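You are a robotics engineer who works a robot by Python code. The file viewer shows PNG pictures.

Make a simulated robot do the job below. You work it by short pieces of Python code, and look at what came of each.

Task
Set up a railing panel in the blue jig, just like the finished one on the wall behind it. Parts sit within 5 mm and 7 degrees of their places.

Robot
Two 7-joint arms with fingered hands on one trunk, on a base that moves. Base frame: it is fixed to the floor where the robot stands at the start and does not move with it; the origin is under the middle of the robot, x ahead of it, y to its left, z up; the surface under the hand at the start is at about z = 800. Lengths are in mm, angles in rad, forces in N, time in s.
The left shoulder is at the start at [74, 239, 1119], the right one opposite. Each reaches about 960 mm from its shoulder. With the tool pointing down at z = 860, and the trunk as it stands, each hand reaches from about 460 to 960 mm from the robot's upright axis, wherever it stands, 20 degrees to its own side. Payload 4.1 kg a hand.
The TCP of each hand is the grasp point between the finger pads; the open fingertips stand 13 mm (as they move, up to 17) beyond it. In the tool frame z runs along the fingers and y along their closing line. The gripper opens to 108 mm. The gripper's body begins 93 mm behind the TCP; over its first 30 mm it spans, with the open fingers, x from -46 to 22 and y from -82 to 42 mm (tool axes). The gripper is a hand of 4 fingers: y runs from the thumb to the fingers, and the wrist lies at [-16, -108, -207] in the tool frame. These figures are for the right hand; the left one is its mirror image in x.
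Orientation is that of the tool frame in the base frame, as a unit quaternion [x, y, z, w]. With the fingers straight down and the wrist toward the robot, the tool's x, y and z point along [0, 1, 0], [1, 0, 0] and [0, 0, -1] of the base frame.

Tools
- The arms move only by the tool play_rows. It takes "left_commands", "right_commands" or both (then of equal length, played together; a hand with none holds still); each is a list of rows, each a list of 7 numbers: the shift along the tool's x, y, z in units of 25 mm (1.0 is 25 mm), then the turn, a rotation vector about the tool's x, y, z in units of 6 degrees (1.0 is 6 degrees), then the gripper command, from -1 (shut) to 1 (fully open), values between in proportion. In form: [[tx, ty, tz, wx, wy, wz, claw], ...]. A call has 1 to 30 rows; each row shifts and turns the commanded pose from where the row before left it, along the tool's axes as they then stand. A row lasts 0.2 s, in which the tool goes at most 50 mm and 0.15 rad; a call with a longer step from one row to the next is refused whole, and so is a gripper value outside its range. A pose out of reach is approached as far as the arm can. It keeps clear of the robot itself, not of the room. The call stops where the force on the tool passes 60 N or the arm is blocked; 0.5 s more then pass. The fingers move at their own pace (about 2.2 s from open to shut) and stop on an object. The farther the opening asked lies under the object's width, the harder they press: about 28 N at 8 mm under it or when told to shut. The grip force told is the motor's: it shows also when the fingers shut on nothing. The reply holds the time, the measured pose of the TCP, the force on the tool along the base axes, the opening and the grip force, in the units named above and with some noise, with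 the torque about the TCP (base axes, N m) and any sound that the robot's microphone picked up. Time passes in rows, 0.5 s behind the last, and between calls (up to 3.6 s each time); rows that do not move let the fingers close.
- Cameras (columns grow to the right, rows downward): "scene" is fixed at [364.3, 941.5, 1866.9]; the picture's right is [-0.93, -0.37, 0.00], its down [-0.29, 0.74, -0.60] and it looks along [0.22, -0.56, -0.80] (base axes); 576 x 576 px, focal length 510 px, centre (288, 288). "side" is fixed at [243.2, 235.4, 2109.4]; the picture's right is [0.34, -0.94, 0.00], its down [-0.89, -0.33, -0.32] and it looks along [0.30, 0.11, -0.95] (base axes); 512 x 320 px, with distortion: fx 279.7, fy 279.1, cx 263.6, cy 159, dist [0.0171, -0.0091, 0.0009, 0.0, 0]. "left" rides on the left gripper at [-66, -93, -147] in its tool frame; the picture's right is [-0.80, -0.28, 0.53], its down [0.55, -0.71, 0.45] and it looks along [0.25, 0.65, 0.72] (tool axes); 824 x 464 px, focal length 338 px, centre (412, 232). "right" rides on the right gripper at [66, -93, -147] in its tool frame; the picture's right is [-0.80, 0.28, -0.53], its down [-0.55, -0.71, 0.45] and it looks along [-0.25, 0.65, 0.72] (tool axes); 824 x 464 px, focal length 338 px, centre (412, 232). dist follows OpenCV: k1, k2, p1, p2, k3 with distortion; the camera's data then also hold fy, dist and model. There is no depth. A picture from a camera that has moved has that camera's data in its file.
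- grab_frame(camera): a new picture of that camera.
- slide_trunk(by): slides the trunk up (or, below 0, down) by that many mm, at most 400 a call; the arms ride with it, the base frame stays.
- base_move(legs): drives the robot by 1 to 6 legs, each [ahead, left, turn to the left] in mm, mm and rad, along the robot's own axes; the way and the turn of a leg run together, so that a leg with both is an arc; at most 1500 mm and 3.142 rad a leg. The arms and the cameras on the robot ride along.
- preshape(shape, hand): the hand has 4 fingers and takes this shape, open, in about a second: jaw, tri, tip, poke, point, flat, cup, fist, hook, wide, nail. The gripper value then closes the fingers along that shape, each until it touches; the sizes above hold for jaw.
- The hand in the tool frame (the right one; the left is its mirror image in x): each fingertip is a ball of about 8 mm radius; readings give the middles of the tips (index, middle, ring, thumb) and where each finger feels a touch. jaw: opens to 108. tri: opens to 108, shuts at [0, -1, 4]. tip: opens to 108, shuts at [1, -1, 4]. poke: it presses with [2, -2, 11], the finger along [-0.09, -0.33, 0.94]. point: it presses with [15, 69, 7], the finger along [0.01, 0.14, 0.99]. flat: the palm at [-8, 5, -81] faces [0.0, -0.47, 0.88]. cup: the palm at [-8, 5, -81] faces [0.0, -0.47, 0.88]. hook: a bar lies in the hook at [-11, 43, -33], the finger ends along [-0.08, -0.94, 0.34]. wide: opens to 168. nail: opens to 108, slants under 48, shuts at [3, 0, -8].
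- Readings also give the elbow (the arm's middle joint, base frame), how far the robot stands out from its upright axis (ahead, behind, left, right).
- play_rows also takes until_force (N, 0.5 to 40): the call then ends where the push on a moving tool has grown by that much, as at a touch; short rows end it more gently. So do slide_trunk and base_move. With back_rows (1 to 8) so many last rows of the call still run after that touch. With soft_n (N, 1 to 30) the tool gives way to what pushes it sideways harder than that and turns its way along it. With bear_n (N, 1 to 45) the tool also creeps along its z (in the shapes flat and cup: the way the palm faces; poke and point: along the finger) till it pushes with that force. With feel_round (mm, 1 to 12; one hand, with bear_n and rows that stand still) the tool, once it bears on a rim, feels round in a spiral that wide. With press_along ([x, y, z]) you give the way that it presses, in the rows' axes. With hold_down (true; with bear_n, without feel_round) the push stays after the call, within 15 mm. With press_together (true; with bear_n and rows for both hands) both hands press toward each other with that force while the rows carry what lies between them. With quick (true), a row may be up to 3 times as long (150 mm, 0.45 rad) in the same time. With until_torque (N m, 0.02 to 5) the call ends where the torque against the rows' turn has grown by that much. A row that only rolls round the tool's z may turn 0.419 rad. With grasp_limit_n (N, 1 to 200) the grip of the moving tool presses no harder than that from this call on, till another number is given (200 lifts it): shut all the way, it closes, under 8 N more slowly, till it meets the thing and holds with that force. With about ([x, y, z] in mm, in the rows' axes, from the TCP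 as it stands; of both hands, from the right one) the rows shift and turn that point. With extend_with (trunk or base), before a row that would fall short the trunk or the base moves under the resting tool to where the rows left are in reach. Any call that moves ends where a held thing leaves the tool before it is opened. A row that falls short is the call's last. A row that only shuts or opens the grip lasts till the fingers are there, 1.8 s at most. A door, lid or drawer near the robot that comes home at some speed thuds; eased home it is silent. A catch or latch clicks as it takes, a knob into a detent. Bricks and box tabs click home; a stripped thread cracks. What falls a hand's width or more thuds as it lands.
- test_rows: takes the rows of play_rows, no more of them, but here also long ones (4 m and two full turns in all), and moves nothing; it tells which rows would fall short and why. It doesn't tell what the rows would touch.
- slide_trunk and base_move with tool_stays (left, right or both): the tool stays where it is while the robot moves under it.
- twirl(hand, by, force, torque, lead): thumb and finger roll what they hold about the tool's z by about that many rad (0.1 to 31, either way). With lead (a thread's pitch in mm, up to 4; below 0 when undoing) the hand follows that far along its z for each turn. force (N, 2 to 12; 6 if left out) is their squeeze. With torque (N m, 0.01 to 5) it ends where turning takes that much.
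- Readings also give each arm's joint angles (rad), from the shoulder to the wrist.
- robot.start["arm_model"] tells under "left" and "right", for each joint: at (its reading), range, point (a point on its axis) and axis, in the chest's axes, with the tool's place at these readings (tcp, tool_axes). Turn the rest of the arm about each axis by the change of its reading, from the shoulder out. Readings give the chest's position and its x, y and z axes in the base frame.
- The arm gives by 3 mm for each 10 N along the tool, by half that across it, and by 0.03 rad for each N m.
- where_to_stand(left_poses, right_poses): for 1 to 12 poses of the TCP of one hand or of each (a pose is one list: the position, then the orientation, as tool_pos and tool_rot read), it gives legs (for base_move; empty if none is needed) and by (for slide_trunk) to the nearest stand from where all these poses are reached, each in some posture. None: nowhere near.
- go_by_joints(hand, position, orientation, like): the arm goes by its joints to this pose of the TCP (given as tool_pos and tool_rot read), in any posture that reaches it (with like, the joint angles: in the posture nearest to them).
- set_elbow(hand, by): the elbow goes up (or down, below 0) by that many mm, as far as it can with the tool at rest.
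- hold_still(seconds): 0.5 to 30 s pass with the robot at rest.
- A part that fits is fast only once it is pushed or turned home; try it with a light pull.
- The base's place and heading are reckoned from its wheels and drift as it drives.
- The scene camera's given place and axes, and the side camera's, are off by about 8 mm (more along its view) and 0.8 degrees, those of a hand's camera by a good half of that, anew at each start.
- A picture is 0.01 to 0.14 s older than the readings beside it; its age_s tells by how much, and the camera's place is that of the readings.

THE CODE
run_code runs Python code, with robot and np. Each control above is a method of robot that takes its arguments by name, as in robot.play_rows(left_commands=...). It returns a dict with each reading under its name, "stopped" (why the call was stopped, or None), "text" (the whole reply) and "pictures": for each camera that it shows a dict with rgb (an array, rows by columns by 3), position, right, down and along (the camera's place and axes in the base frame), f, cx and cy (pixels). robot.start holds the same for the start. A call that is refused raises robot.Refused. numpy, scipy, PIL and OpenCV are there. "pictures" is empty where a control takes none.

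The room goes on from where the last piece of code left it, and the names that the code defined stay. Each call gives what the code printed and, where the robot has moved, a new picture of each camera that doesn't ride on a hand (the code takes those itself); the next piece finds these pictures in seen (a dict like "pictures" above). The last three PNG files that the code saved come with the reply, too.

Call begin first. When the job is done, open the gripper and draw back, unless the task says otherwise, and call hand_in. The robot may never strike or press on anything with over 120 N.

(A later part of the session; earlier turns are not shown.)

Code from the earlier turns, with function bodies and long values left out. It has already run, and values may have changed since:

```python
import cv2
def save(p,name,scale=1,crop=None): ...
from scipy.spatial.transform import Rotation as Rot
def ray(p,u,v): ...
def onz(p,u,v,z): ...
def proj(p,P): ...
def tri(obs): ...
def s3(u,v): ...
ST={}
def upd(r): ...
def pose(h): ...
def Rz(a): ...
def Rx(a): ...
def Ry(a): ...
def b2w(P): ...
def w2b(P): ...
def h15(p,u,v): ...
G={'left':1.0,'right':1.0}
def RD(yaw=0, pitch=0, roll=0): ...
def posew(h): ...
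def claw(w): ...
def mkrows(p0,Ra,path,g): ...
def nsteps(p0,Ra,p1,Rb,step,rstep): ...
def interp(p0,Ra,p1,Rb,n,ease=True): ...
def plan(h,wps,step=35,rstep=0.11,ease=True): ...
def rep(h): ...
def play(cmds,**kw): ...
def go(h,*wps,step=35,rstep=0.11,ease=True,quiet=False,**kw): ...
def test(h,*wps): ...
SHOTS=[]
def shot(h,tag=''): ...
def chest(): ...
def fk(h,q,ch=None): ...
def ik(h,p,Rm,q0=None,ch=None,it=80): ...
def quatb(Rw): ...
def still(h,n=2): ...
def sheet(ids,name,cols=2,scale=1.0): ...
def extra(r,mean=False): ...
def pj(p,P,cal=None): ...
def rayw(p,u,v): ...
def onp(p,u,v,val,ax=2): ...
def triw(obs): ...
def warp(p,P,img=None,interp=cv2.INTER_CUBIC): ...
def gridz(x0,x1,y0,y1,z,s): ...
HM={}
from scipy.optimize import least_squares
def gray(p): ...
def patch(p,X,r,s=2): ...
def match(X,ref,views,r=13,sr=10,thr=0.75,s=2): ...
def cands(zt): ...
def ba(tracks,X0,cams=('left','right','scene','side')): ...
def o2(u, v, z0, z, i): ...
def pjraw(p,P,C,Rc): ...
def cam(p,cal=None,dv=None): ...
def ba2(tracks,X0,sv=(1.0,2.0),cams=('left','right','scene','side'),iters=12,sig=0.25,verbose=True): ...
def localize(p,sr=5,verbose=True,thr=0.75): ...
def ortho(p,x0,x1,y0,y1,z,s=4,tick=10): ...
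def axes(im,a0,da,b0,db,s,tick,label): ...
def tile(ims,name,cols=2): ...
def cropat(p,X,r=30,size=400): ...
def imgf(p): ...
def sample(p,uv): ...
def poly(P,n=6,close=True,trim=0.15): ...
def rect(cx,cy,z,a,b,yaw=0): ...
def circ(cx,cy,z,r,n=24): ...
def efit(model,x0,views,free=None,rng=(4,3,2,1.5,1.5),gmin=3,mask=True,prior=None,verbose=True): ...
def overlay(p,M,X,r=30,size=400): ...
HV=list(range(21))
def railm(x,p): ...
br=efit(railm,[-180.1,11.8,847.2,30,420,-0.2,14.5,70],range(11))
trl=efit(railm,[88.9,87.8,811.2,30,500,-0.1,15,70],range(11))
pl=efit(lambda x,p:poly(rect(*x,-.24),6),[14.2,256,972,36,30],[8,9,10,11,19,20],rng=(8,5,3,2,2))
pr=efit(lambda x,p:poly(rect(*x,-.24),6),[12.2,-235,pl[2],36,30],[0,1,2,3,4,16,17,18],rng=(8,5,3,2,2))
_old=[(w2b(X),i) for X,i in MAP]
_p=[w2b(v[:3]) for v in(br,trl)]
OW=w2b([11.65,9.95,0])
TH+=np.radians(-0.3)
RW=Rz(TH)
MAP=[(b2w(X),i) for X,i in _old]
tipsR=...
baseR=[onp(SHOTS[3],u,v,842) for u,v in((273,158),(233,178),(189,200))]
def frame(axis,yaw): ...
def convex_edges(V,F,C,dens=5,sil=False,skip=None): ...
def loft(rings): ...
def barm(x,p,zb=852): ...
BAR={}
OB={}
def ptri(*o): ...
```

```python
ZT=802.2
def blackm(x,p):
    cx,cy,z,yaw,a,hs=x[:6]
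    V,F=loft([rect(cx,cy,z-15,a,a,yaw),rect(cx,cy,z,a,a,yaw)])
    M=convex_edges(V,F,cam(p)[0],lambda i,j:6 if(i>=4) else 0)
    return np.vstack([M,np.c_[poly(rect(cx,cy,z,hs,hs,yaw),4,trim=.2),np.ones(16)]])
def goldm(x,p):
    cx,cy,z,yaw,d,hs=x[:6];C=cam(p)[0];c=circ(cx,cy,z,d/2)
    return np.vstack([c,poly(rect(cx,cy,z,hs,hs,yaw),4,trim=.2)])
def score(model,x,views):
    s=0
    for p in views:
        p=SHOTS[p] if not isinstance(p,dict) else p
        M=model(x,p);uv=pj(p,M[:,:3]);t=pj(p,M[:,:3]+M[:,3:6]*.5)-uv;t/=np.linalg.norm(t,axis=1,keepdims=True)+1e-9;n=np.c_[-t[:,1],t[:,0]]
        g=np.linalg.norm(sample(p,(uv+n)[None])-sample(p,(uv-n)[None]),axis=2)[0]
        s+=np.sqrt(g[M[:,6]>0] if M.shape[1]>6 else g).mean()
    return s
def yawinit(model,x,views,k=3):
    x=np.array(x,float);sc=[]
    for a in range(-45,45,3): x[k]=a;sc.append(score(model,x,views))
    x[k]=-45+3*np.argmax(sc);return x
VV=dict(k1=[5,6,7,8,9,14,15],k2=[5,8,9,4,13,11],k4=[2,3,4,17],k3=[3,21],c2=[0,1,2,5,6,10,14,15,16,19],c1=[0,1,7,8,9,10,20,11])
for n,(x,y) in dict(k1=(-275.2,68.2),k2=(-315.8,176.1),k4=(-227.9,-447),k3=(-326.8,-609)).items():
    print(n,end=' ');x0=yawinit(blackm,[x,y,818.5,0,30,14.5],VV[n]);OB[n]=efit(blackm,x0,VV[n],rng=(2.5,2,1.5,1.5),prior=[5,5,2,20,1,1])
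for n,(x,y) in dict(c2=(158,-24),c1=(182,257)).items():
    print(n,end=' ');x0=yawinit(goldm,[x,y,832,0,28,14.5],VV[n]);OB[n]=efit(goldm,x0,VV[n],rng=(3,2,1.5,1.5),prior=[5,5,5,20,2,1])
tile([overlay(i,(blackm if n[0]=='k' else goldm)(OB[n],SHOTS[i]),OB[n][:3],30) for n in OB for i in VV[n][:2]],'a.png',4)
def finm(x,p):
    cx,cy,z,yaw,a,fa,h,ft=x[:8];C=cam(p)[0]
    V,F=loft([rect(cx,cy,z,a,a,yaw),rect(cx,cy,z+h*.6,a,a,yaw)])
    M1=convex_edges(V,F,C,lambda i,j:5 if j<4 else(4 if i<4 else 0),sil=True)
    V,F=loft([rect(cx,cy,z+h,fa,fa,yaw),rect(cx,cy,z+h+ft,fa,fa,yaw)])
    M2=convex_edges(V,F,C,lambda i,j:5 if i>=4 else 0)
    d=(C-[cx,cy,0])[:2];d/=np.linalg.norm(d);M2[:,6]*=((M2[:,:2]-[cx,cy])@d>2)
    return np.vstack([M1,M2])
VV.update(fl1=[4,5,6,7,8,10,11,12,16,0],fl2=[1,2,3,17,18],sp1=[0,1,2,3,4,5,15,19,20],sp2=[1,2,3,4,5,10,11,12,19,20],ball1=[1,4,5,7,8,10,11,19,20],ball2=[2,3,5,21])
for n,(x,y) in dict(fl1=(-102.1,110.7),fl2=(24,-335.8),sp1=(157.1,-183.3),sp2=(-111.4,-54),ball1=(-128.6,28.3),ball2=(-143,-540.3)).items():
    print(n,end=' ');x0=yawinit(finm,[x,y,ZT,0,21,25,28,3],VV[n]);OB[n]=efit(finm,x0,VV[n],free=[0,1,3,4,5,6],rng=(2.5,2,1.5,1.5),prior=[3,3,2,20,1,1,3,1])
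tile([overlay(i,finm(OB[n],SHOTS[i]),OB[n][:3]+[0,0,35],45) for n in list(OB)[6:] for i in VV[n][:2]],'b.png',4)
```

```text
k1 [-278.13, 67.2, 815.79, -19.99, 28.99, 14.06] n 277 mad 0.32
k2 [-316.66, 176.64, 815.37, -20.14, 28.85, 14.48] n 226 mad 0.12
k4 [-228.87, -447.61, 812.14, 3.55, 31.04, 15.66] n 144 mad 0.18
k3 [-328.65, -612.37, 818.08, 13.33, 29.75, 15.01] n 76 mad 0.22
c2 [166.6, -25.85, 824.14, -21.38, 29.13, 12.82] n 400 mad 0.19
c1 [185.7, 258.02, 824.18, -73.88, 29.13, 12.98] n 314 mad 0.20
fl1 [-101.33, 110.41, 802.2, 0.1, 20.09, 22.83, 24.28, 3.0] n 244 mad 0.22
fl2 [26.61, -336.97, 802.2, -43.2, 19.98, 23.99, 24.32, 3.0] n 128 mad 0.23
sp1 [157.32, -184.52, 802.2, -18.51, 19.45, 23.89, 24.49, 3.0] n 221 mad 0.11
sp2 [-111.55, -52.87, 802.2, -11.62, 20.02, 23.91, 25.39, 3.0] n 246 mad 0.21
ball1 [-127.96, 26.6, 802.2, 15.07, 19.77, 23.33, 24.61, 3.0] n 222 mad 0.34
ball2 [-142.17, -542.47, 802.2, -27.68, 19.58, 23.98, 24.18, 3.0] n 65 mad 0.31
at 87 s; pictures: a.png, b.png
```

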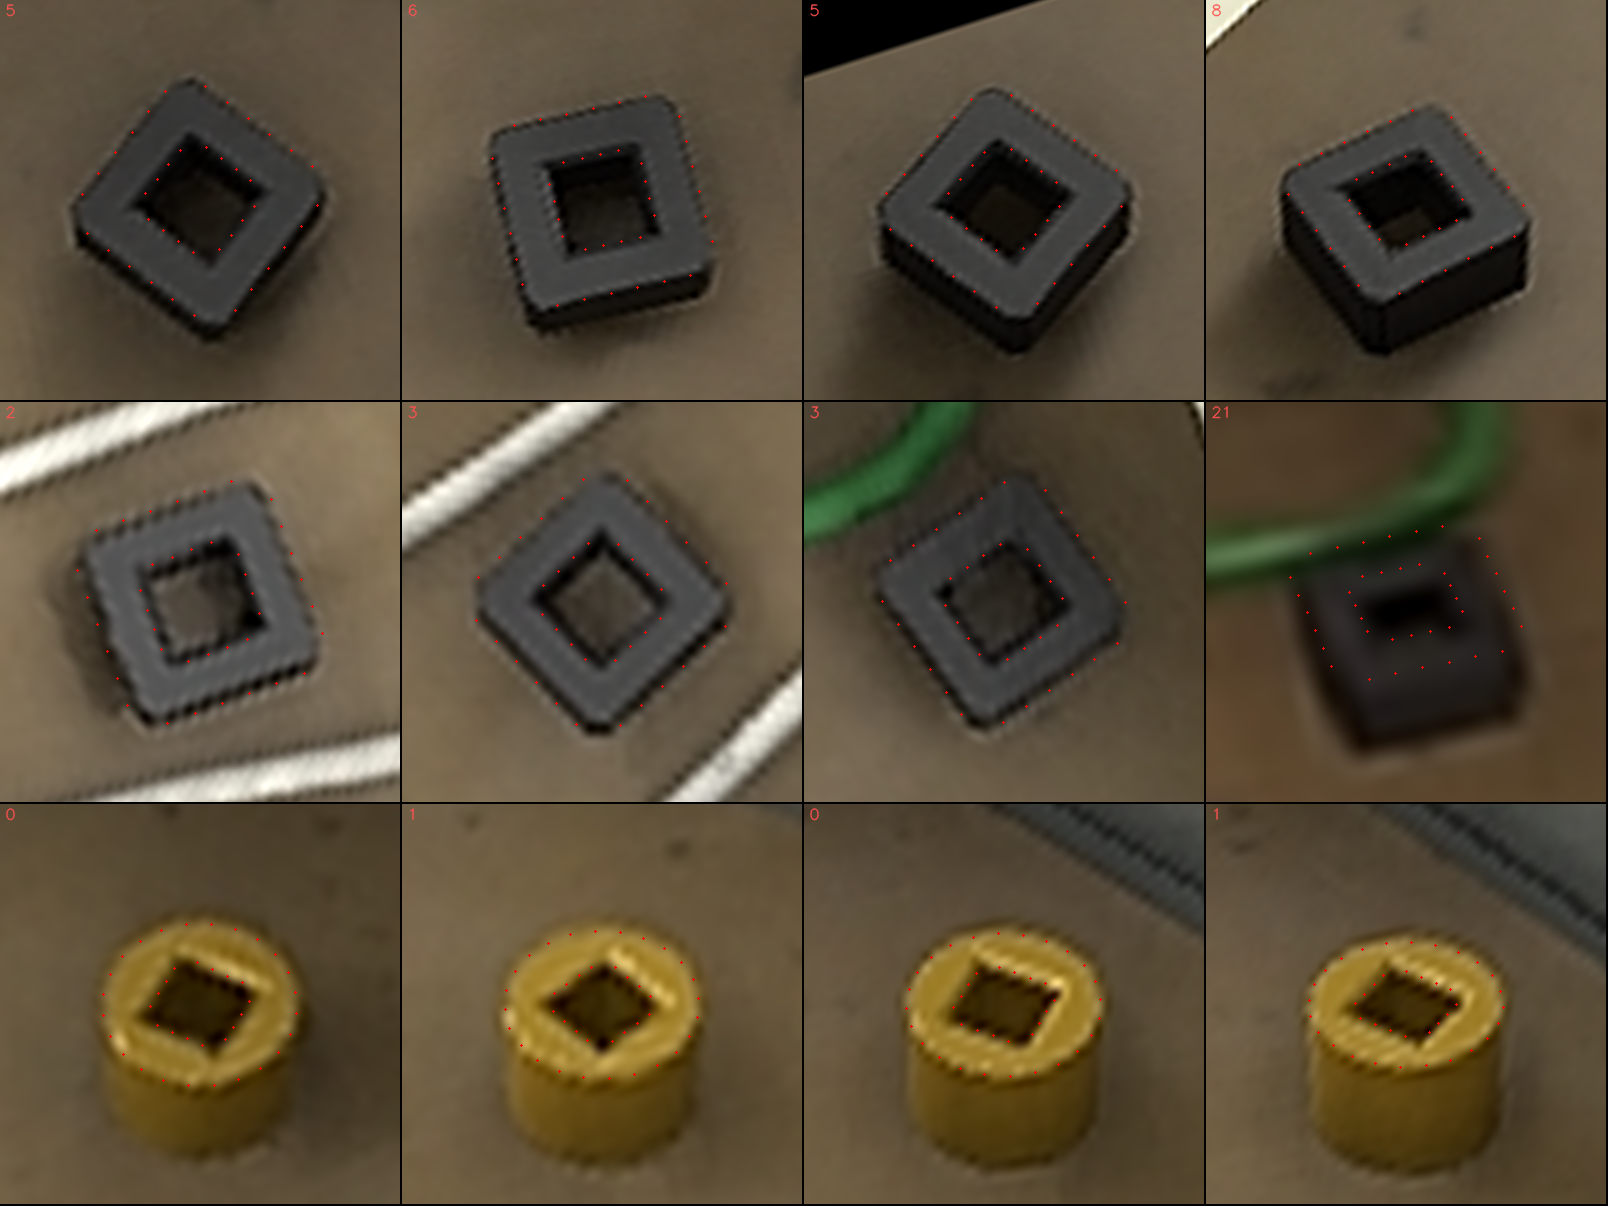

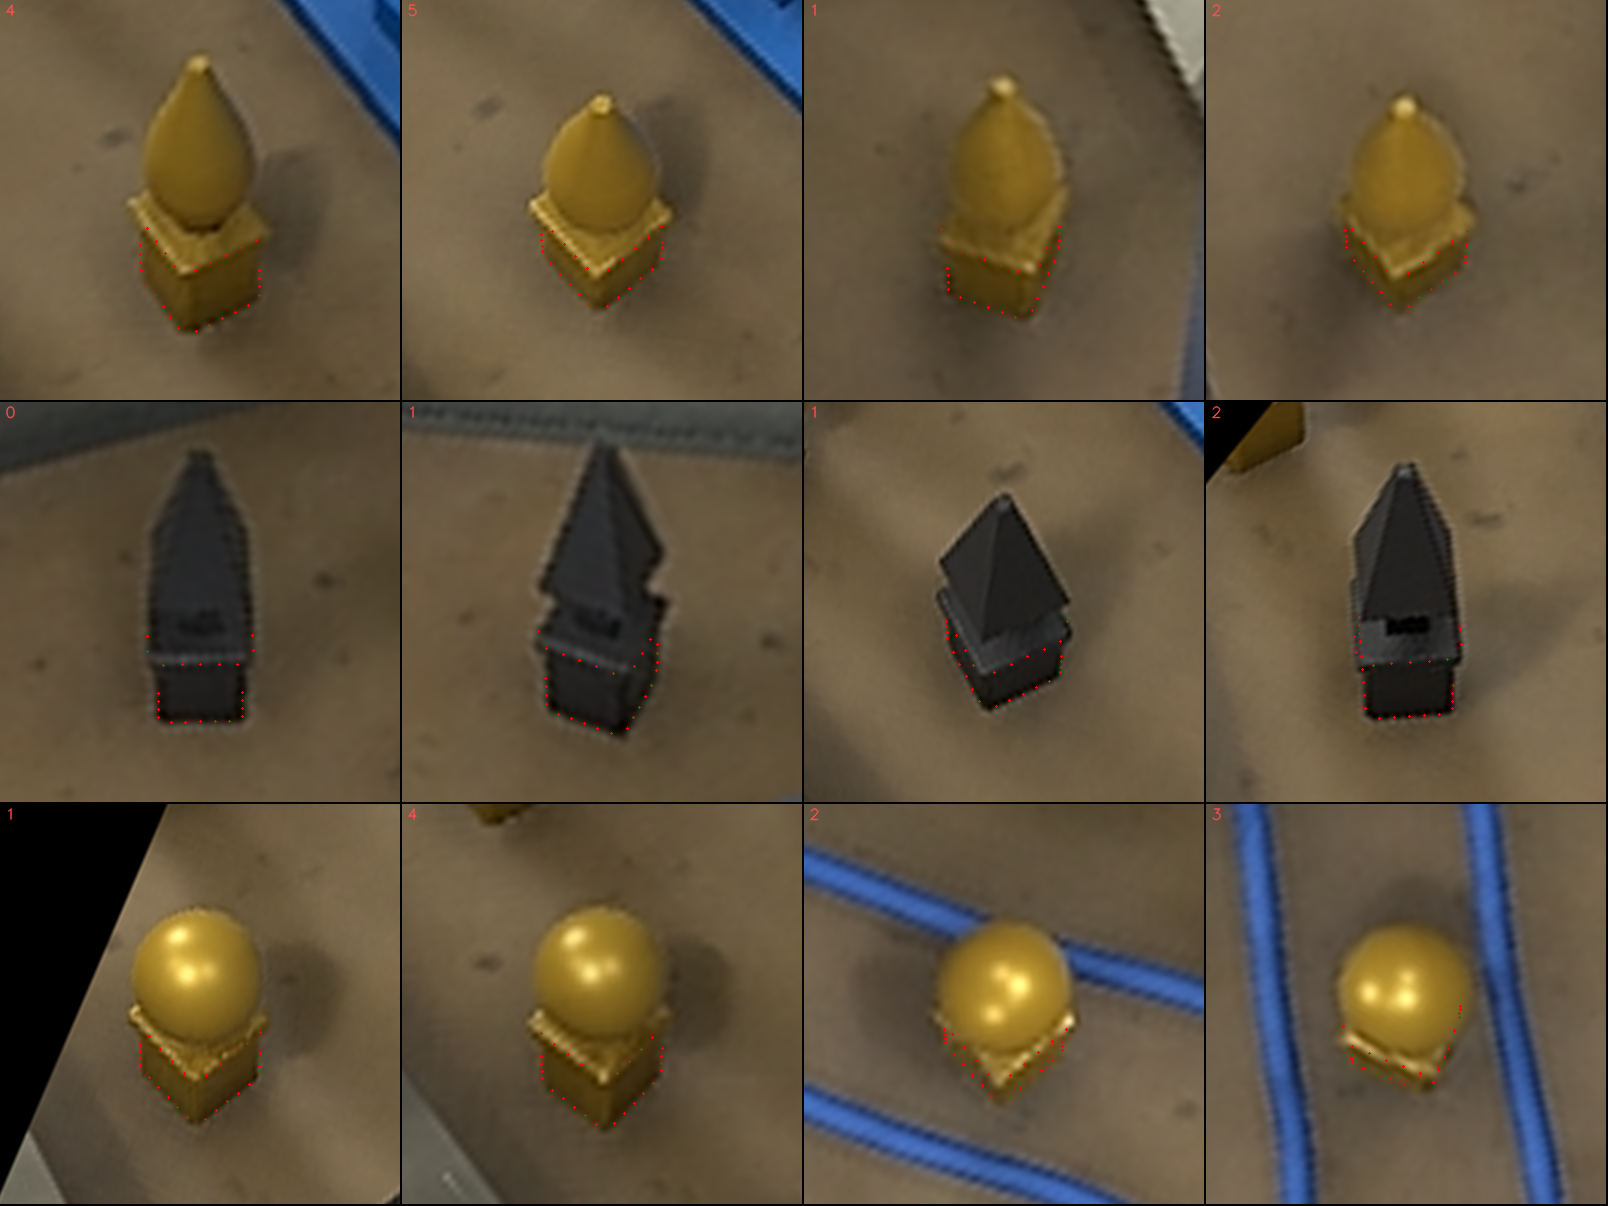

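```python
def handeye(h):
    p=[s for s in SHOTS if s['cam']==h][0];C,Rc=cam(p,None,np.zeros(6));t,T=b2w(p['tcp'][0]),RW.T@p['tcp'][1]
    return T.T@(C-t),T.T@Rc
HE={h:handeye(h) for h in G};print(HE)
def lookpose(h,cp,tg,px=None,roll=0):
    px=px or((590,200) if h=='left' else(234,200))
    c,Q=HE[h];d=Q@[(px[0]-412)/338,(px[1]-232)/338,1];d/=np.linalg.norm(d);w=np.array(tg,float)-cp;w/=np.linalg.norm(w)
    s=least_squares(lambda a:RD(a[0],a[1],roll)@d-w,[np.degrees(np.arctan2(w[1],w[0]))*.8,0.]);T=RD(*s.x,roll)
    print('look yaw,pitch',s.x,'tcp',np.array(cp)-T@c);return np.array(cp,float)-T@c,T
def grip(h,w,**kw):
    G[h]=claw(w);r=play({h:[[0,0,0,0,0,0,G[h]]]*3},**kw);return r
def tips(h):
    p,T=posew(h);return np.array(ST[h+'_fingertips'])@T.T+p
def snap(h,loc=True):
    p=shot(h)
    p['poses']={k:posew(k) for k in G}
    if loc: localize(p)
    return p
go('right',([-120,-150,1250],RD(0)),([-80,-90,1030],RD(0)))
grip('right',46);print(ST['right_fingertips'],ST['right_width'])
lp=lookpose('left',[-60,210,1180],[-70,-90,1070],(560,70))
test('left',([-60,200,1200],RD(-50,0)),lp)
```

```text
{'left': (array([ -66. ,  -94.7, -142.5]), array([[-0.8,  0.5,  0.2],
       [-0.3, -0.7,  0.7],
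       [ 0.5,  0.5,  0.7]])), 'right': (array([  63.7,  -89.3, -151.3]), array([[-0.8, -0.5, -0.3],
       [ 0.3, -0.7,  0.6],
       [-0.5,  0.4,  0.7]]))}
right p [ -78.6  -86.9 1034.2] z [-0.004, 0.007, -1.0] y [1.0, -0.006, -0.004] F [-1.  1.  0.] w 107.5 gf 0.1 elb [-295.7 -432.4 1251.7] q [1.31, 0.8, -1.36, 2.04, 0.77, -1.43, 1.6]
[[8.5, 30.6, 3.7], [-10.2, 31.0, 4.6], [-27.4, 31.1, -0.2], [-3.0, -30.0, 2.7]] 44.9
look yaw,pitch [-72.9  19. ] tcp [  43.    99.4 1076.1]
every row is in reach
left fingertips at the last pose, as now bent (base frame): [[725.0, 450.0, 1092.0], [743.0, 457.0, 1093.0], [759.0, 466.0, 1096.0], [693.0, 563.0, 1054.0]]
at 94 s; pictures: scene, side
```

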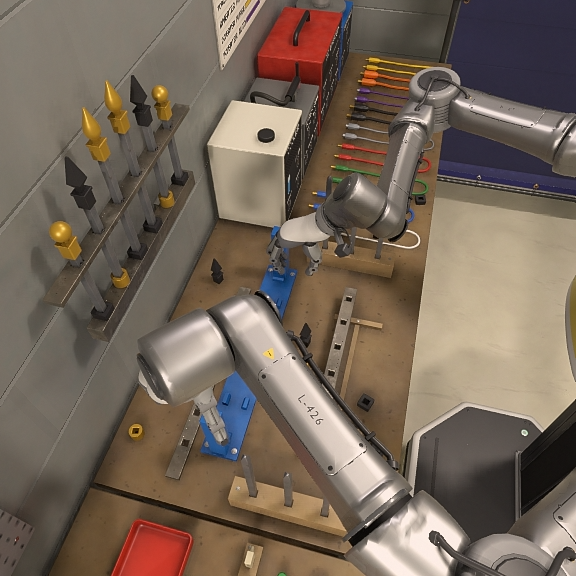

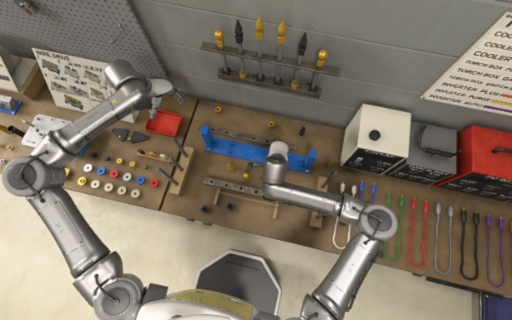

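```python
go('left',([-20,220,1200],RD(-55,0)),lp);still('left')
def toolview(p,h,x=0,yr=(-110,110),zr=(-150,30),s=3):
    t,T=p['poses'][h];ys=yr[1]-(np.arange((yr[1]-yr[0])*s)+.5)/s;zs=zr[0]+(np.arange((zr[1]-zr[0])*s)+.5)/s
    Z,Y=np.meshgrid(zs,ys,indexing='ij');P=np.dstack([Z*0+x,Y,Z])@T.T+t
    return axes(warp(p,P).copy(),yr[1],-1,zr[0],1,s,10,p['tag'])
ims=[]
for shp,w in(('jaw',46),('jaw',16),('tri',46),('tip',46),('tip',16),('nail',40)):
    if ST['right_shape']!=shp: upd(robot.preshape(shape=shp,hand='right'))
    grip('right',w);p=snap('left',False);p['tag']='%s %d'%(shp,w);ims.append(toolview(p,'right',5));print(shp,w,ST['right_fingertips'],ST['right_width'])
tile(ims,'a.png',3);save(p,'b.png',1.5)
```

```text
left p [  44.8   97.7 1077.3] z [0.096, -0.31, -0.946] y [0.281, -0.903, 0.324] F [-0.4 -0.2  1.1] w 107.9 gf 0.1 elb [-310.   403.2 1241.4] q [1.22, 0.83, -0.96, 1.3, 2.02, -0.92, -0.78]
jaw 46 [[8.7, 30.9, 4.1], [-10.2, 31.0, 4.6], [-27.4, 31.1, -0.2], [-3.6, -31.8, 3.0]] 45.1
jaw 16 [[8.8, 16.2, 3.6], [-9.7, 14.4, 4.5], [-27.0, 16.0, -0.3], [0.5, -15.5, 3.2]] 15.0
tri 46 [[9.1, 30.6, 4.2], [-9.5, 30.4, 4.1], [-26.7, -8.3, -59.5], [-3.0, -30.9, 3.8]] 45.2
tip 46 [[-0.4, 31.4, 3.9], [-8.9, -4.5, -51.2], [-27.0, -8.3, -59.9], [-3.9, -31.3, 3.2]] 45.8
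tip 16 [[1.0, 14.4, 4.1], [-8.9, -4.5, -51.2], [-27.0, -8.3, -59.9], [0.3, -16.5, 2.9]] 14.2
nail 40 [[0.9, 27.5, -7.7], [-8.9, -4.5, -51.2], [-27.0, -8.3, -59.9], [-1.0, -28.4, -8.5]] 40.2
at 113 s; pictures: scene, side, a.png, b.png
```

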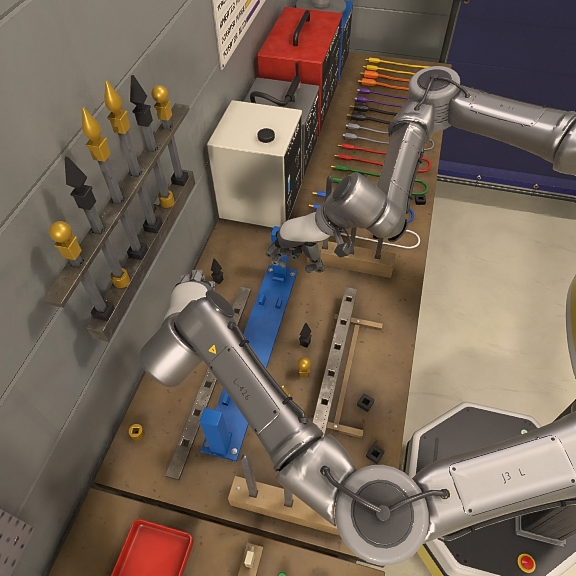

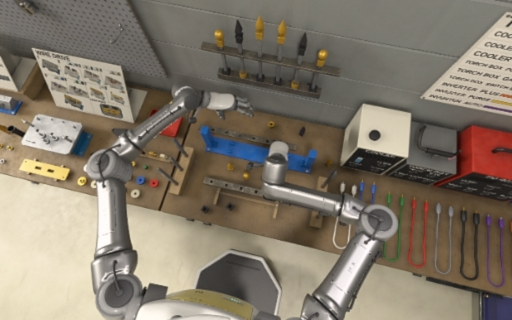

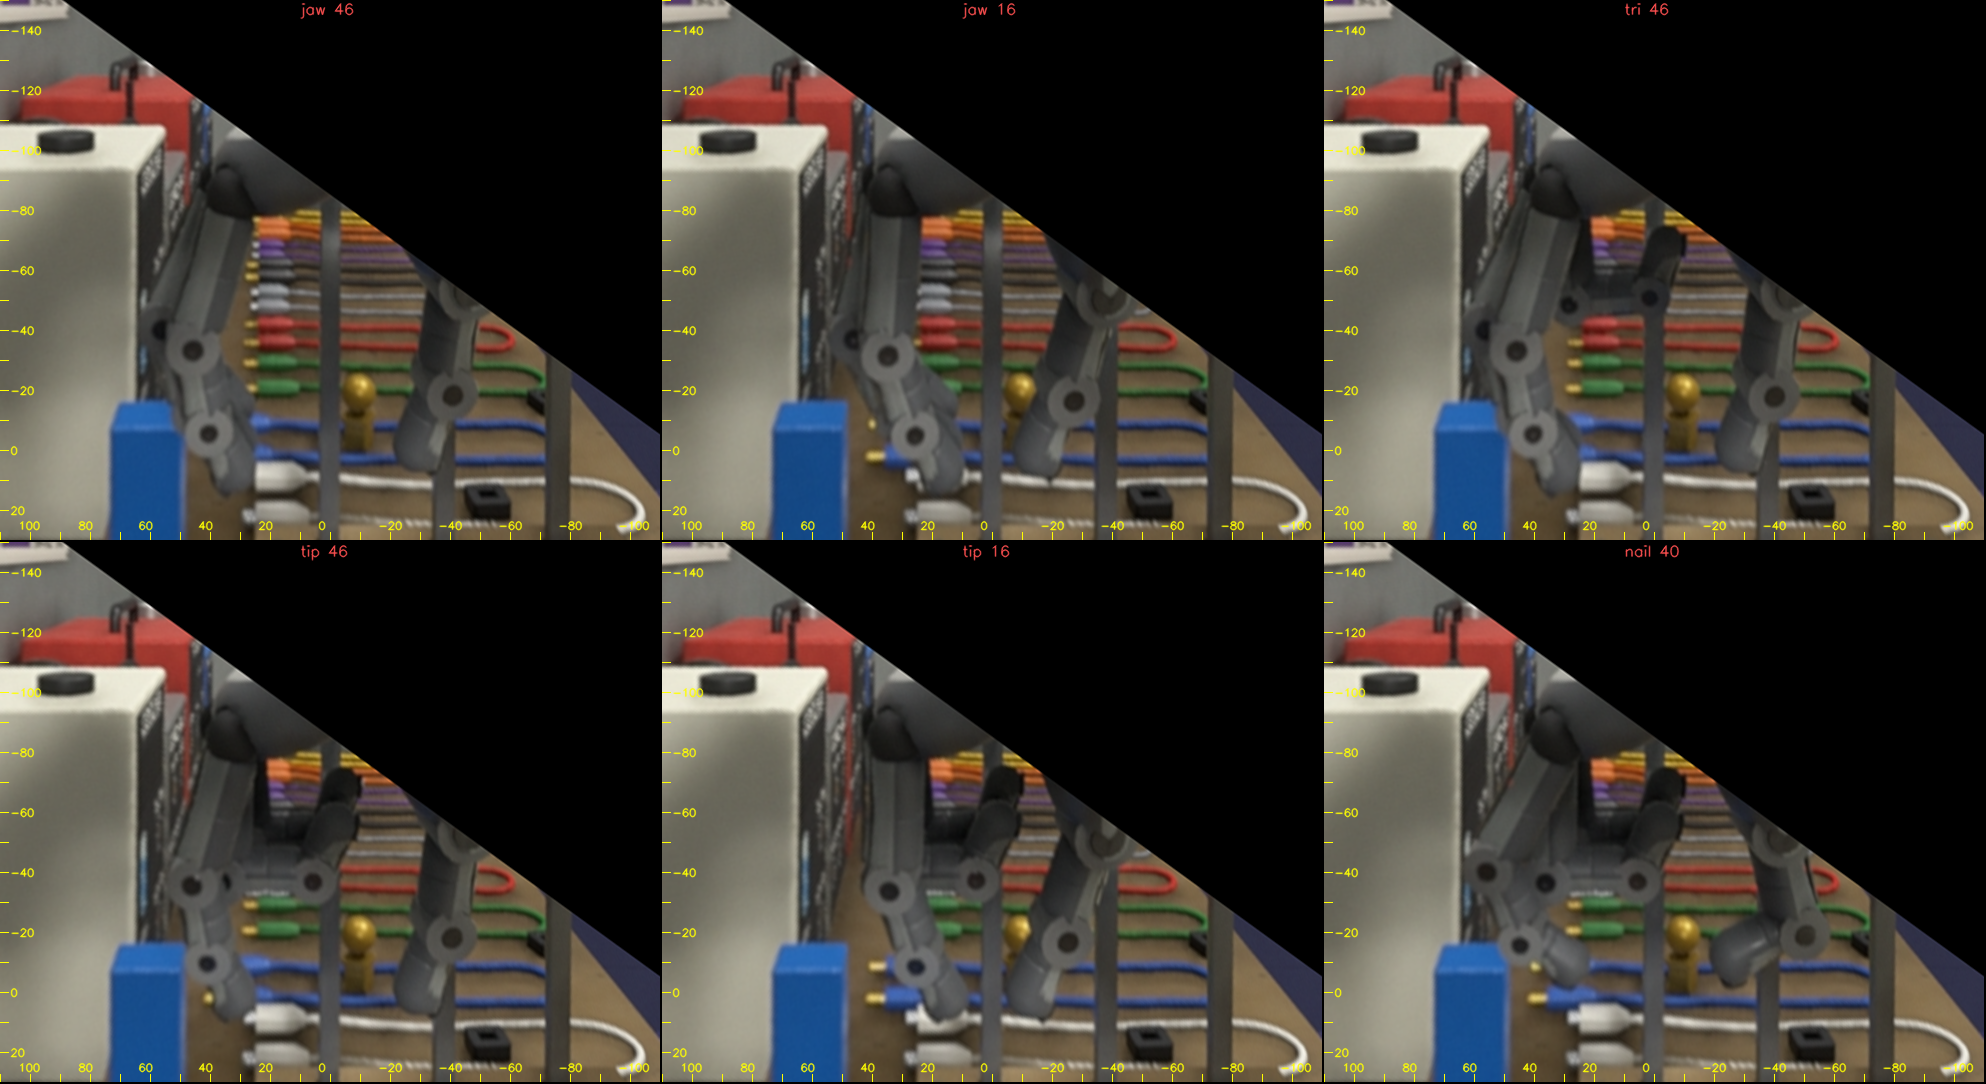

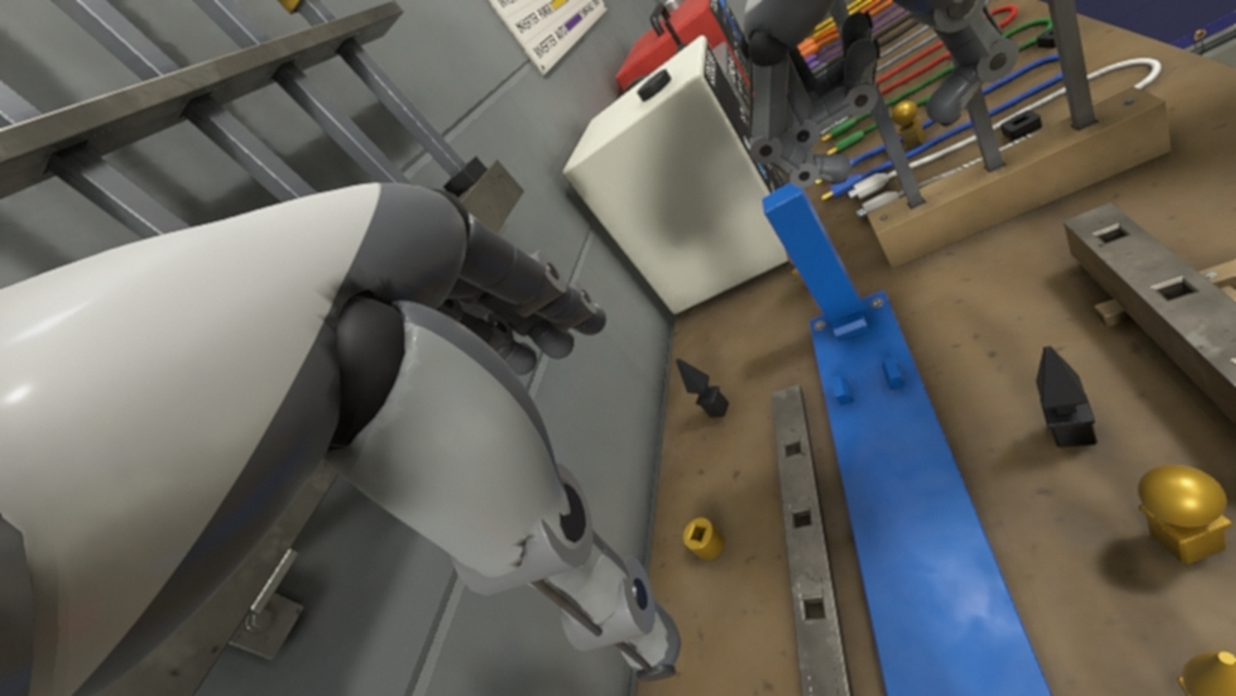

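```python
BAR={'Rtall':(-99.8,-324.5,1093),'Rshort':(-169.7,-324.4,1023.3),'Rmid':(-239.6,-324.5,1058.2),'Lmid':(-99.7,324.1,1058.2),'Lshort':(-169.7,324.2,1023.3),'Ltall':(-239.5,324.1,1093)}
OBS={n:((x-7,y-7,800),(x+7,y+7,z)) for n,(x,y,z) in BAR.items()}
OBS.update(postL=((-18,227,800),(18,258,972)),postR=((-18,-258,800),(18,-227,972)),wall=((225,-2000,0),(400,2000,3000)),model=((165,-260,1110),(230,260,1470)))
print('cooler',triw([(2,680/1.5,70/1.5),(3,484,44)]),triw([(2,587/1.5,222/1.5),(3,404,80)]),triw([(2,506/1.5,318/1.5),(3,351,162)]),triw([(7,535,393),(17,374,72)]))
def boxd(P,b): return np.linalg.norm(np.maximum(0,np.maximum(np.array(b[0])-P,P-np.array(b[1]))),axis=1)
def body(h,q,ch=None):
    p,T,pts,ax=fk(h,q,ch);m=1 if h=='right' else -1;t=np.linspace(0,1,12)[:,None];L=lambda a,b:a+(b-a)*t;tl=lambda v:p+T@(np.array(v)*[m,1,1])
    return dict(upper=(L(pts[1],pts[3]),68),fore=(np.vstack([L(pts[3],pts[4]),L(pts[4],pts[5])]),55),wrist=(L(pts[5],tl([-16,-75,-160])),55),palm=(np.vstack([L(tl([-12,-60,-140]),tl([-12,8,-100])),L(tl([-12,-60,-140]),tl([-12,-40,-85]))]),38),cam=(L(tl([66,-93,-147]),tl([66,-110,-175])),30))
def clear(h,q=None,ch=None):
    q=ST[h+'_joint angles'] if q is None else q;out=[]
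    for k,(P,r) in body(h,q,ch).items():
        for n,b in OBS.items(): out.append((round(float(boxd(P,b).min()-r)),k,n))
    o='left' if h=='right' else 'right'
    for k,(P,r) in body(h,q,ch).items():
        for k2,(P2,r2) in body(o,ST[o+'_joint angles']).items(): out.append((round(float(np.linalg.norm(P[:,None]-P2[None],axis=2).min()-r-r2)),k,o+k2))
    return sorted(out)[:3]
def check(h,*wps):
    p0,Ra,path=plan(h,wps,50,0.2,False);q=np.array(ST[h+'_joint angles']);worst=[];me=0
    for p,T in path:
        q,e1,e2,pts=ik(h,p,T,q,it=14);me=max(me,e1);worst+=clear(h,q)[:2]
    seen_=set();w=[x for x in sorted(worst) if x[1:] not in seen_ and not seen_.add(x[1:])]
    print('check',h,w[:4],'ikerr %.1f'%me,'q',np.round(q,2).tolist(),'elb',pts[3])
    p,Rm=posew(h);pa=[];q0,Q0=p,Rm
    for a,Q in wps:
        a=q0 if a is None else np.array(a,float);Q=Q0 if Q is None else Q;pa.append((a,Q));q0,Q0=a,Q
    print('  ',robot.test_rows(**{h+'_commands':mkrows(p,Rm,pa,G[h])})['text'].split('\n')[0]);return w[0][0]
def fine(h,p,T,n=3,tol=0.35):
    for i in range(n):
        a,A=posew(h)
        if np.linalg.norm(a-p)<tol and Rot.from_matrix(A.T@T).magnitude()<0.003: break
        play({h:mkrows(a,A,[(np.array(p,float),T)]*2,G[h])})
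    rep(h);print('   clear',clear(h))
go('left',([-20,250,1220],RD(-45,0)),([-20,330,1220],RD(-30,-15)))
upd(robot.preshape(shape='jaw',hand='right'));grip('right',42)
check('right',([-193,-5,1000],RD(0)),([-193,-5,840],None),([-193,-5,960],None),([0,-5,960],None),([0,-5,840],None))
```

```text
cooler (array([ 231.7, -395.4, 1066.2]), [0.8, 0.8]) (array([  16.3, -398.5, 1088.3]), [3.0, 3.0]) (array([  21.5, -396.8,  837.8]), [1.8, 1.8]) (array([ 174.8, -351.2,  881.3]), [0.7, 0.7])
left p [ -18.   329.3 1219.4] z [-0.223, 0.126, -0.967] y [0.838, -0.481, -0.256] F [ 0.1 -0.9 -0.6] w 107.9 gf 0.1 elb [-380.7  477.8 1387.7] q [1.57, 1.22, -1.24, 1.48, 1.76, -1.35, 0.1]
check right [(13, 'fore', 'Rmid'), (19, 'upper', 'Rmid')] ikerr 0.0 q [1.16, 0.37, -1.53, 1.33, 0.56, -1.09, 1.55] elb [-284.4 -299.3 1136.6]
   every row is in reach
at 120 s; pictures: scene, side
```

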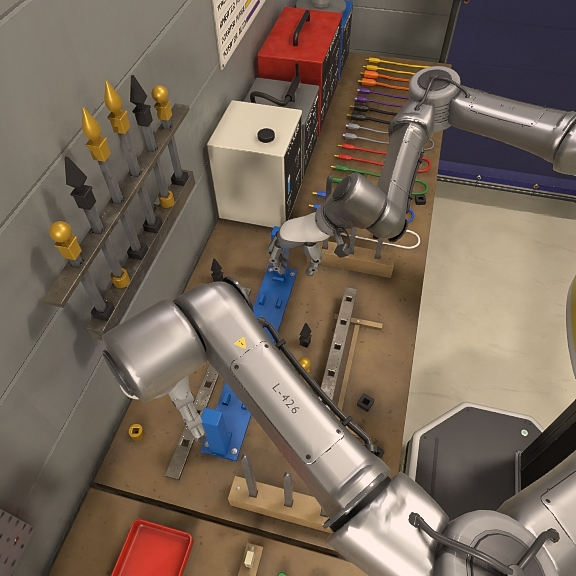

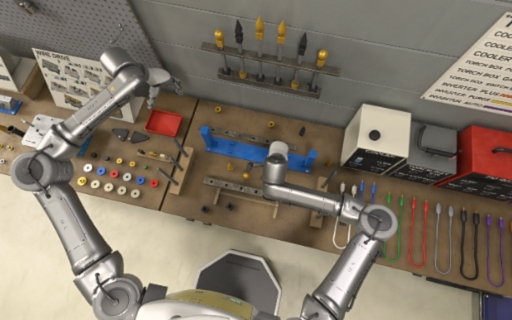

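```python
OBS['cooler']=((12,-1300,800),(235,-393,1105))
r=upd(robot.slide_trunk(by=90));rep('right')
r=upd(robot.set_elbow(hand='right',by=60));extra(r);rep('right')
check('right',([-193,-5,1000],RD(0)),([-193,-5,840],None),([-193,-5,960],None),([0,-5,960],None),([0,-5,840],None))
go('right',([-193,-5,1000],RD(0)));print(clear('right'))
go('right',([-193,-5,900],RD(0)));fine('right',[-193,-5,900],RD(0))
go('left',([-40,300,1180],RD(-30,-15)));still('left')
a=snap('right');b=snap('left');save(a,'a.png',1.5);save(b,'b.png',1.5)
```

```text
right p [ -79.5  -87.4 1123. ] z [-0.002, 0.006, -1.0] y [1.0, -0.006, -0.003] F [-0.6 -0.4  0.4] w 42.3 gf 0.1 elb [-296.4 -428.9 1341.2] q [1.31, 0.79, -1.37, 2.04, 0.76, -1.42, 1.61]
right p [ -79.   -86.7 1123.4] z [-0.002, 0.006, -1.0] y [1.0, -0.006, -0.003] F [0.1 0.2 0.1] w 42.3 gf 0.1 elb [-295.7 -426.7 1401.8] q [1.49, 0.83, -1.6, 2.05, 0.81, -1.28, 1.74]
check right [(49, 'fore', 'Rmid'), (64, 'upper', 'Rmid'), (191, 'fore', 'Rtall'), (219, 'palm', 'Rtall')] ikerr 0.0 q [1.03, 0.24, -1.53, 1.06, 0.45, -0.93, 1.52] elb [-312.4 -265.6 1167.8]
   every row is in reach
right p [-194.7   -5.6  998.1] z [-0.0, -0.003, -1.0] y [1.0, 0.003, -0.0] F [ 0.4 -0.2  0.2] w 42.3 gf 0.2 elb [-274.2 -349.5 1295.8] q [1.31, 0.55, -1.74, 2.12, 0.52, -1.5, 2.05]
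[(148, 'fore', 'Rmid'), (172, 'upper', 'Rmid'), (185, 'fore', 'Rtall')]
right p [-190.2   -6.1  902.2] z [-0.002, -0.004, -1.0] y [1.0, 0.003, -0.002] F [ 0.9 -0.1 -0.4] w 42.3 gf 0.0 elb [-290.  -338.9 1239. ] q [1.17, 0.47, -1.84, 1.92, 0.36, -1.38, 2.07]
right p [-194.    -5.6  900.7] z [-0.008, 0.0, -1.0] y [1.0, 0.006, -0.008] F [0.1 0.7 0.3] w 42.3 gf 0.0 elb [-290.  -338.9 1235.4] q [1.17, 0.47, -1.84, 1.92, 0.36, -1.38, 2.07]
   clear [(86, 'fore', 'Rmid'), (113, 'upper', 'Rmid'), (145, 'fore', 'Rshort')]
left p [ -38.9  299.6 1179.6] z [-0.223, 0.128, -0.966] y [0.837, -0.483, -0.257] F [-0.7  0.3 -0.2] w 107.9 gf 0.0 elb [-385.1  497.4 1430.4] q [1.4, 1.23, -1.33, 1.71, 1.6, -1.11, 0.27]
loc 29 right 24 med 0.17 dv [-0.4 -0.7  0.4  0.  -0.3 -0.5]
loc 30 left 50 med 0.18 dv [ 0.5 -0.4 -0.1 -0.2  1.  -0.8]
at 130 s; pictures: scene, side, a.png, b.png
```

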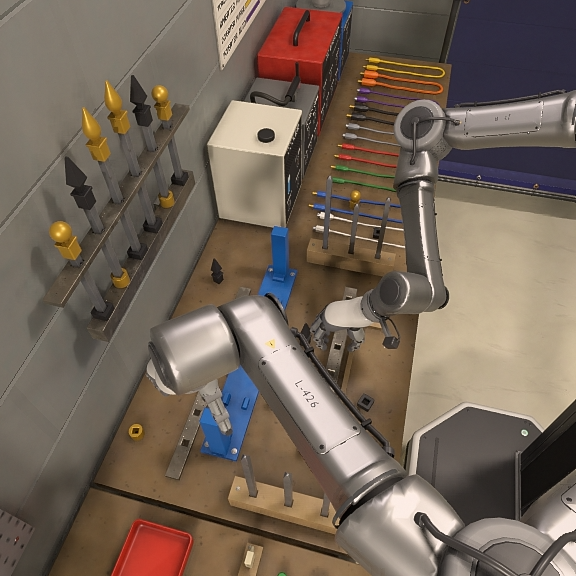

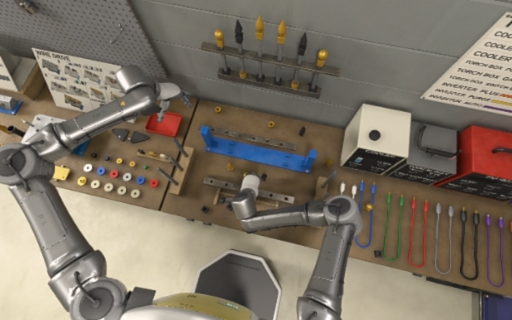

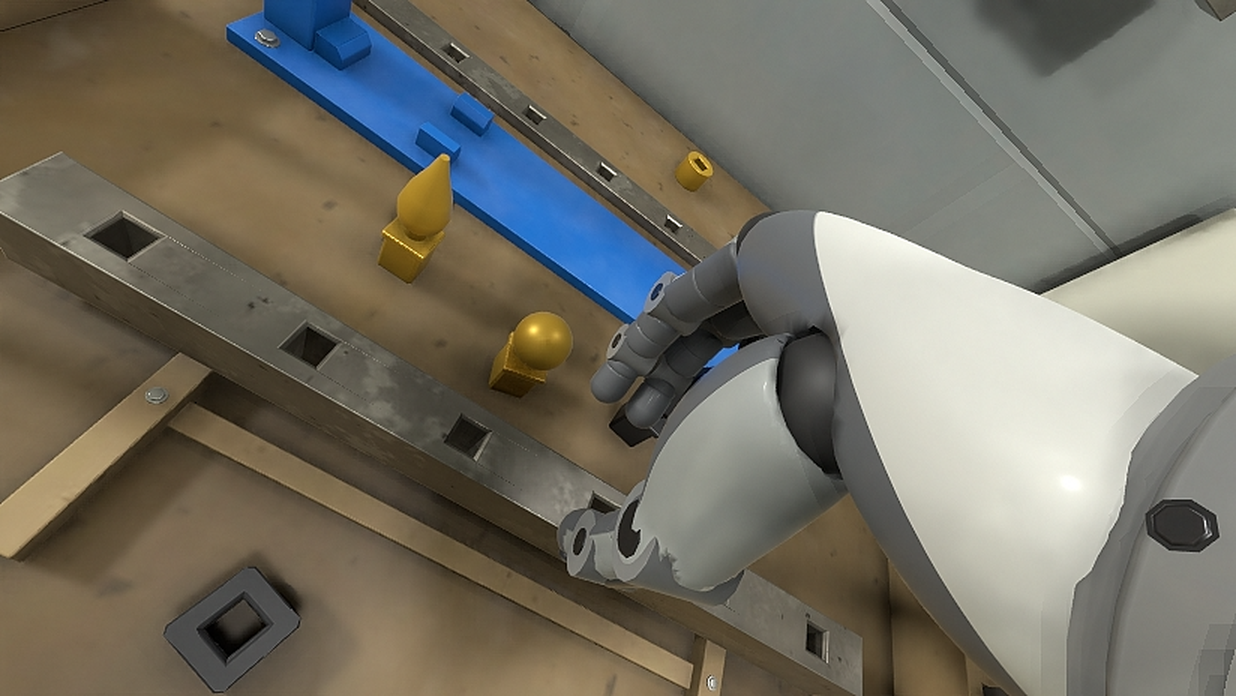

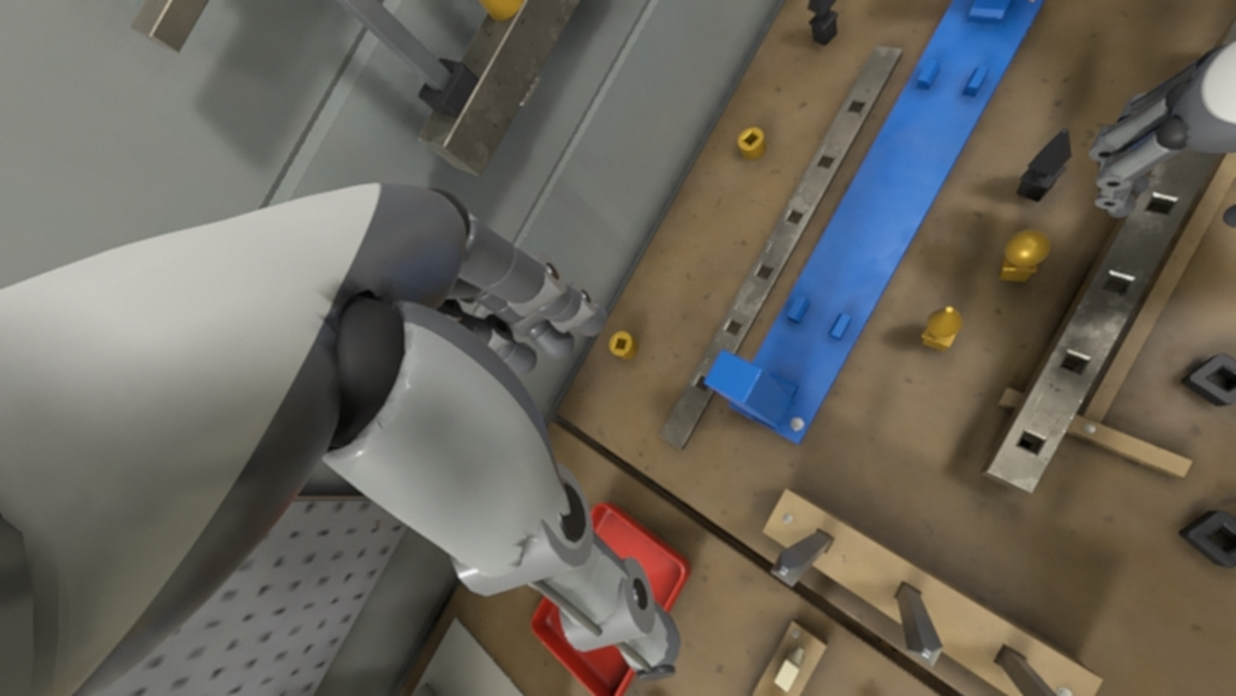

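```python
def nudge(h,d,n=2,rot=(0,0,0),**kw):
    a,A=posew(h);B=Rot.from_rotvec(np.radians(rot)).as_matrix()@A
    return play({h:mkrows(a,A,[(a+np.array(d,float),B)]*n,G[h])},**kw)
def rerr(A,T): return np.degrees(Rot.from_matrix(A@T.T).as_rotvec())
for ax in range(3):
    for s in[.5,.5,.5,.5,-.5,-.5,-.5,-.5]:
        d=np.zeros(3);d[ax]=s;nudge('right',d);a,A=posew('right')
        p=snap('right',False);dv=localize(p,verbose=False)
        print(ax,s,a,np.round(rerr(A,RD(0)),2).tolist(),'true',a+dv[:3],dv[3:])
```

```text
0 0.5 [-193.8   -5.1  900.9] [-0.06, 0.41, 0.41] true [-193.7   -5.6  901.8] [0.7 0.4 0.1]
0 0.5 [-192.9   -3.8  899.4] [-0.06, 0.41, 0.41] true [-192.5   -3.4  900.6] [ 0.7 -1.4 -0.1]
0 0.5 [-192.9   -4.7  900.2] [-0.06, 0.41, 0.41] true [-192.9   -5.1  901.2] [ 0.9 -0.3  2. ]
0 0.5 [-193.1   -4.9  900.1] [-0.06, 0.41, 0.41] true [-193.3   -5.6  901. ] [ 0.6 -0.7  1.6]
0 -0.5 [-193.1   -4.9  900.2] [-0.06, 0.41, 0.41] true [-193.2   -5.5  901.1] [ 0.7 -0.7  1.6]
0 -0.5 [-193.3   -5.5  902.4] [-0.06, 0.41, 0.41] true [-193.1   -6.4  903.2] [ 0.5 -0.7 -0.6]
0 -0.5 [-193.8   -4.9  899.9] [-0.06, 0.41, 0.41] true [-193.8   -5.3  900.8] [ 0.4 -0.5 -0.6]
0 -0.5 [-193.8   -4.9  899.9] [-0.06, 0.41, 0.41] true [-194.2   -5.3  900.6] [ 0.5 -0.4 -0.7]
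1 0.5 [-194.8   -3.4  901.4] [-0.06, 0.41, 0.41] true [-194.5   -4.1  902.6] [ 0.3 -0.8 -0.3]
1 0.5 [-194.9   -3.2  901.4] [-0.06, 0.41, 0.41] true [-194.5   -3.7  902.9] [ 0.7 -0.9 -0.2]
1 0.5 [-194.9   -3.2  901.4] [-0.06, 0.41, 0.41] true [-194.6   -3.7  902.9] [ 0.8 -0.8 -0.2]
1 0.5 [-192.9   -2.9  901. ] [-0.06, 0.41, 0.41] true [-192.4   -3.4  901.8] [ 0.4 -0.1 -0.6]
1 -0.5 [-193.   -3.  901.] [-0.06, 0.41, 0.41] true [-192.5   -3.5  901.8] [ 0.4 -0.1 -0.7]
1 -0.5 [-193.8   -3.   900. ] [-0.06, 0.41, 0.41] true [-193.8   -3.   901.6] [ 0.6 -1.8 -1.2]
1 -0.5 [-193.6   -3.1  900.2] [-0.06, 0.41, 0.41] true [-193.4   -3.2  901.9] [ 0.6 -1.7 -1.2]
1 -0.5 [-194.5   -5.7  901.1] [-0.06, 0.41, 0.41] true [-194.2   -5.4  901.3] [-0.2 -0.7  0.2]
2 0.5 [-194.5   -5.7  901. ] [-0.06, 0.41, 0.41] true [-194.2   -5.7  901.2] [ 0.1 -0.8  0.4]
2 0.5 [-195.    -4.   902.1] [-0.06, 0.41, 0.41] true [-194.6   -4.   902.3] [ 0.2 -0.  -0. ]
2 0.5 [-195.    -4.1  902.1] [0.03, 0.49, 0.33] true [-194.3   -4.5  902.2] [-0.2  0.4  0.1]
2 0.5 [-193.5   -4.9  902.8] [0.03, 0.49, 0.33] true [-193.5   -5.9  903.8] [ 0.1 -0.4  0.7]
2 -0.5 [-193.1   -4.7  901.6] [0.03, 0.49, 0.33] true [-191.7   -4.5  902.4] [ 0.1 -1.3  0.2]
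2 -0.5 [-193.2   -4.8  901.5] [0.03, 0.49, 0.33] true [-192.2   -5.2  902.5] [ 0.  -1.2  0.4]
2 -0.5 [-193.3   -4.8  901.6] [0.03, 0.49, 0.33] true [-192.3   -5.1  902.6] [-0.  -1.2  0.3]
2 -0.5 [-193.7   -4.   900.8] [0.03, 0.49, 0.33] true [-195.    -5.2  901.9] [ 0.2 -0.6 -1.2]
at 143 s; pictures: scene, side
```

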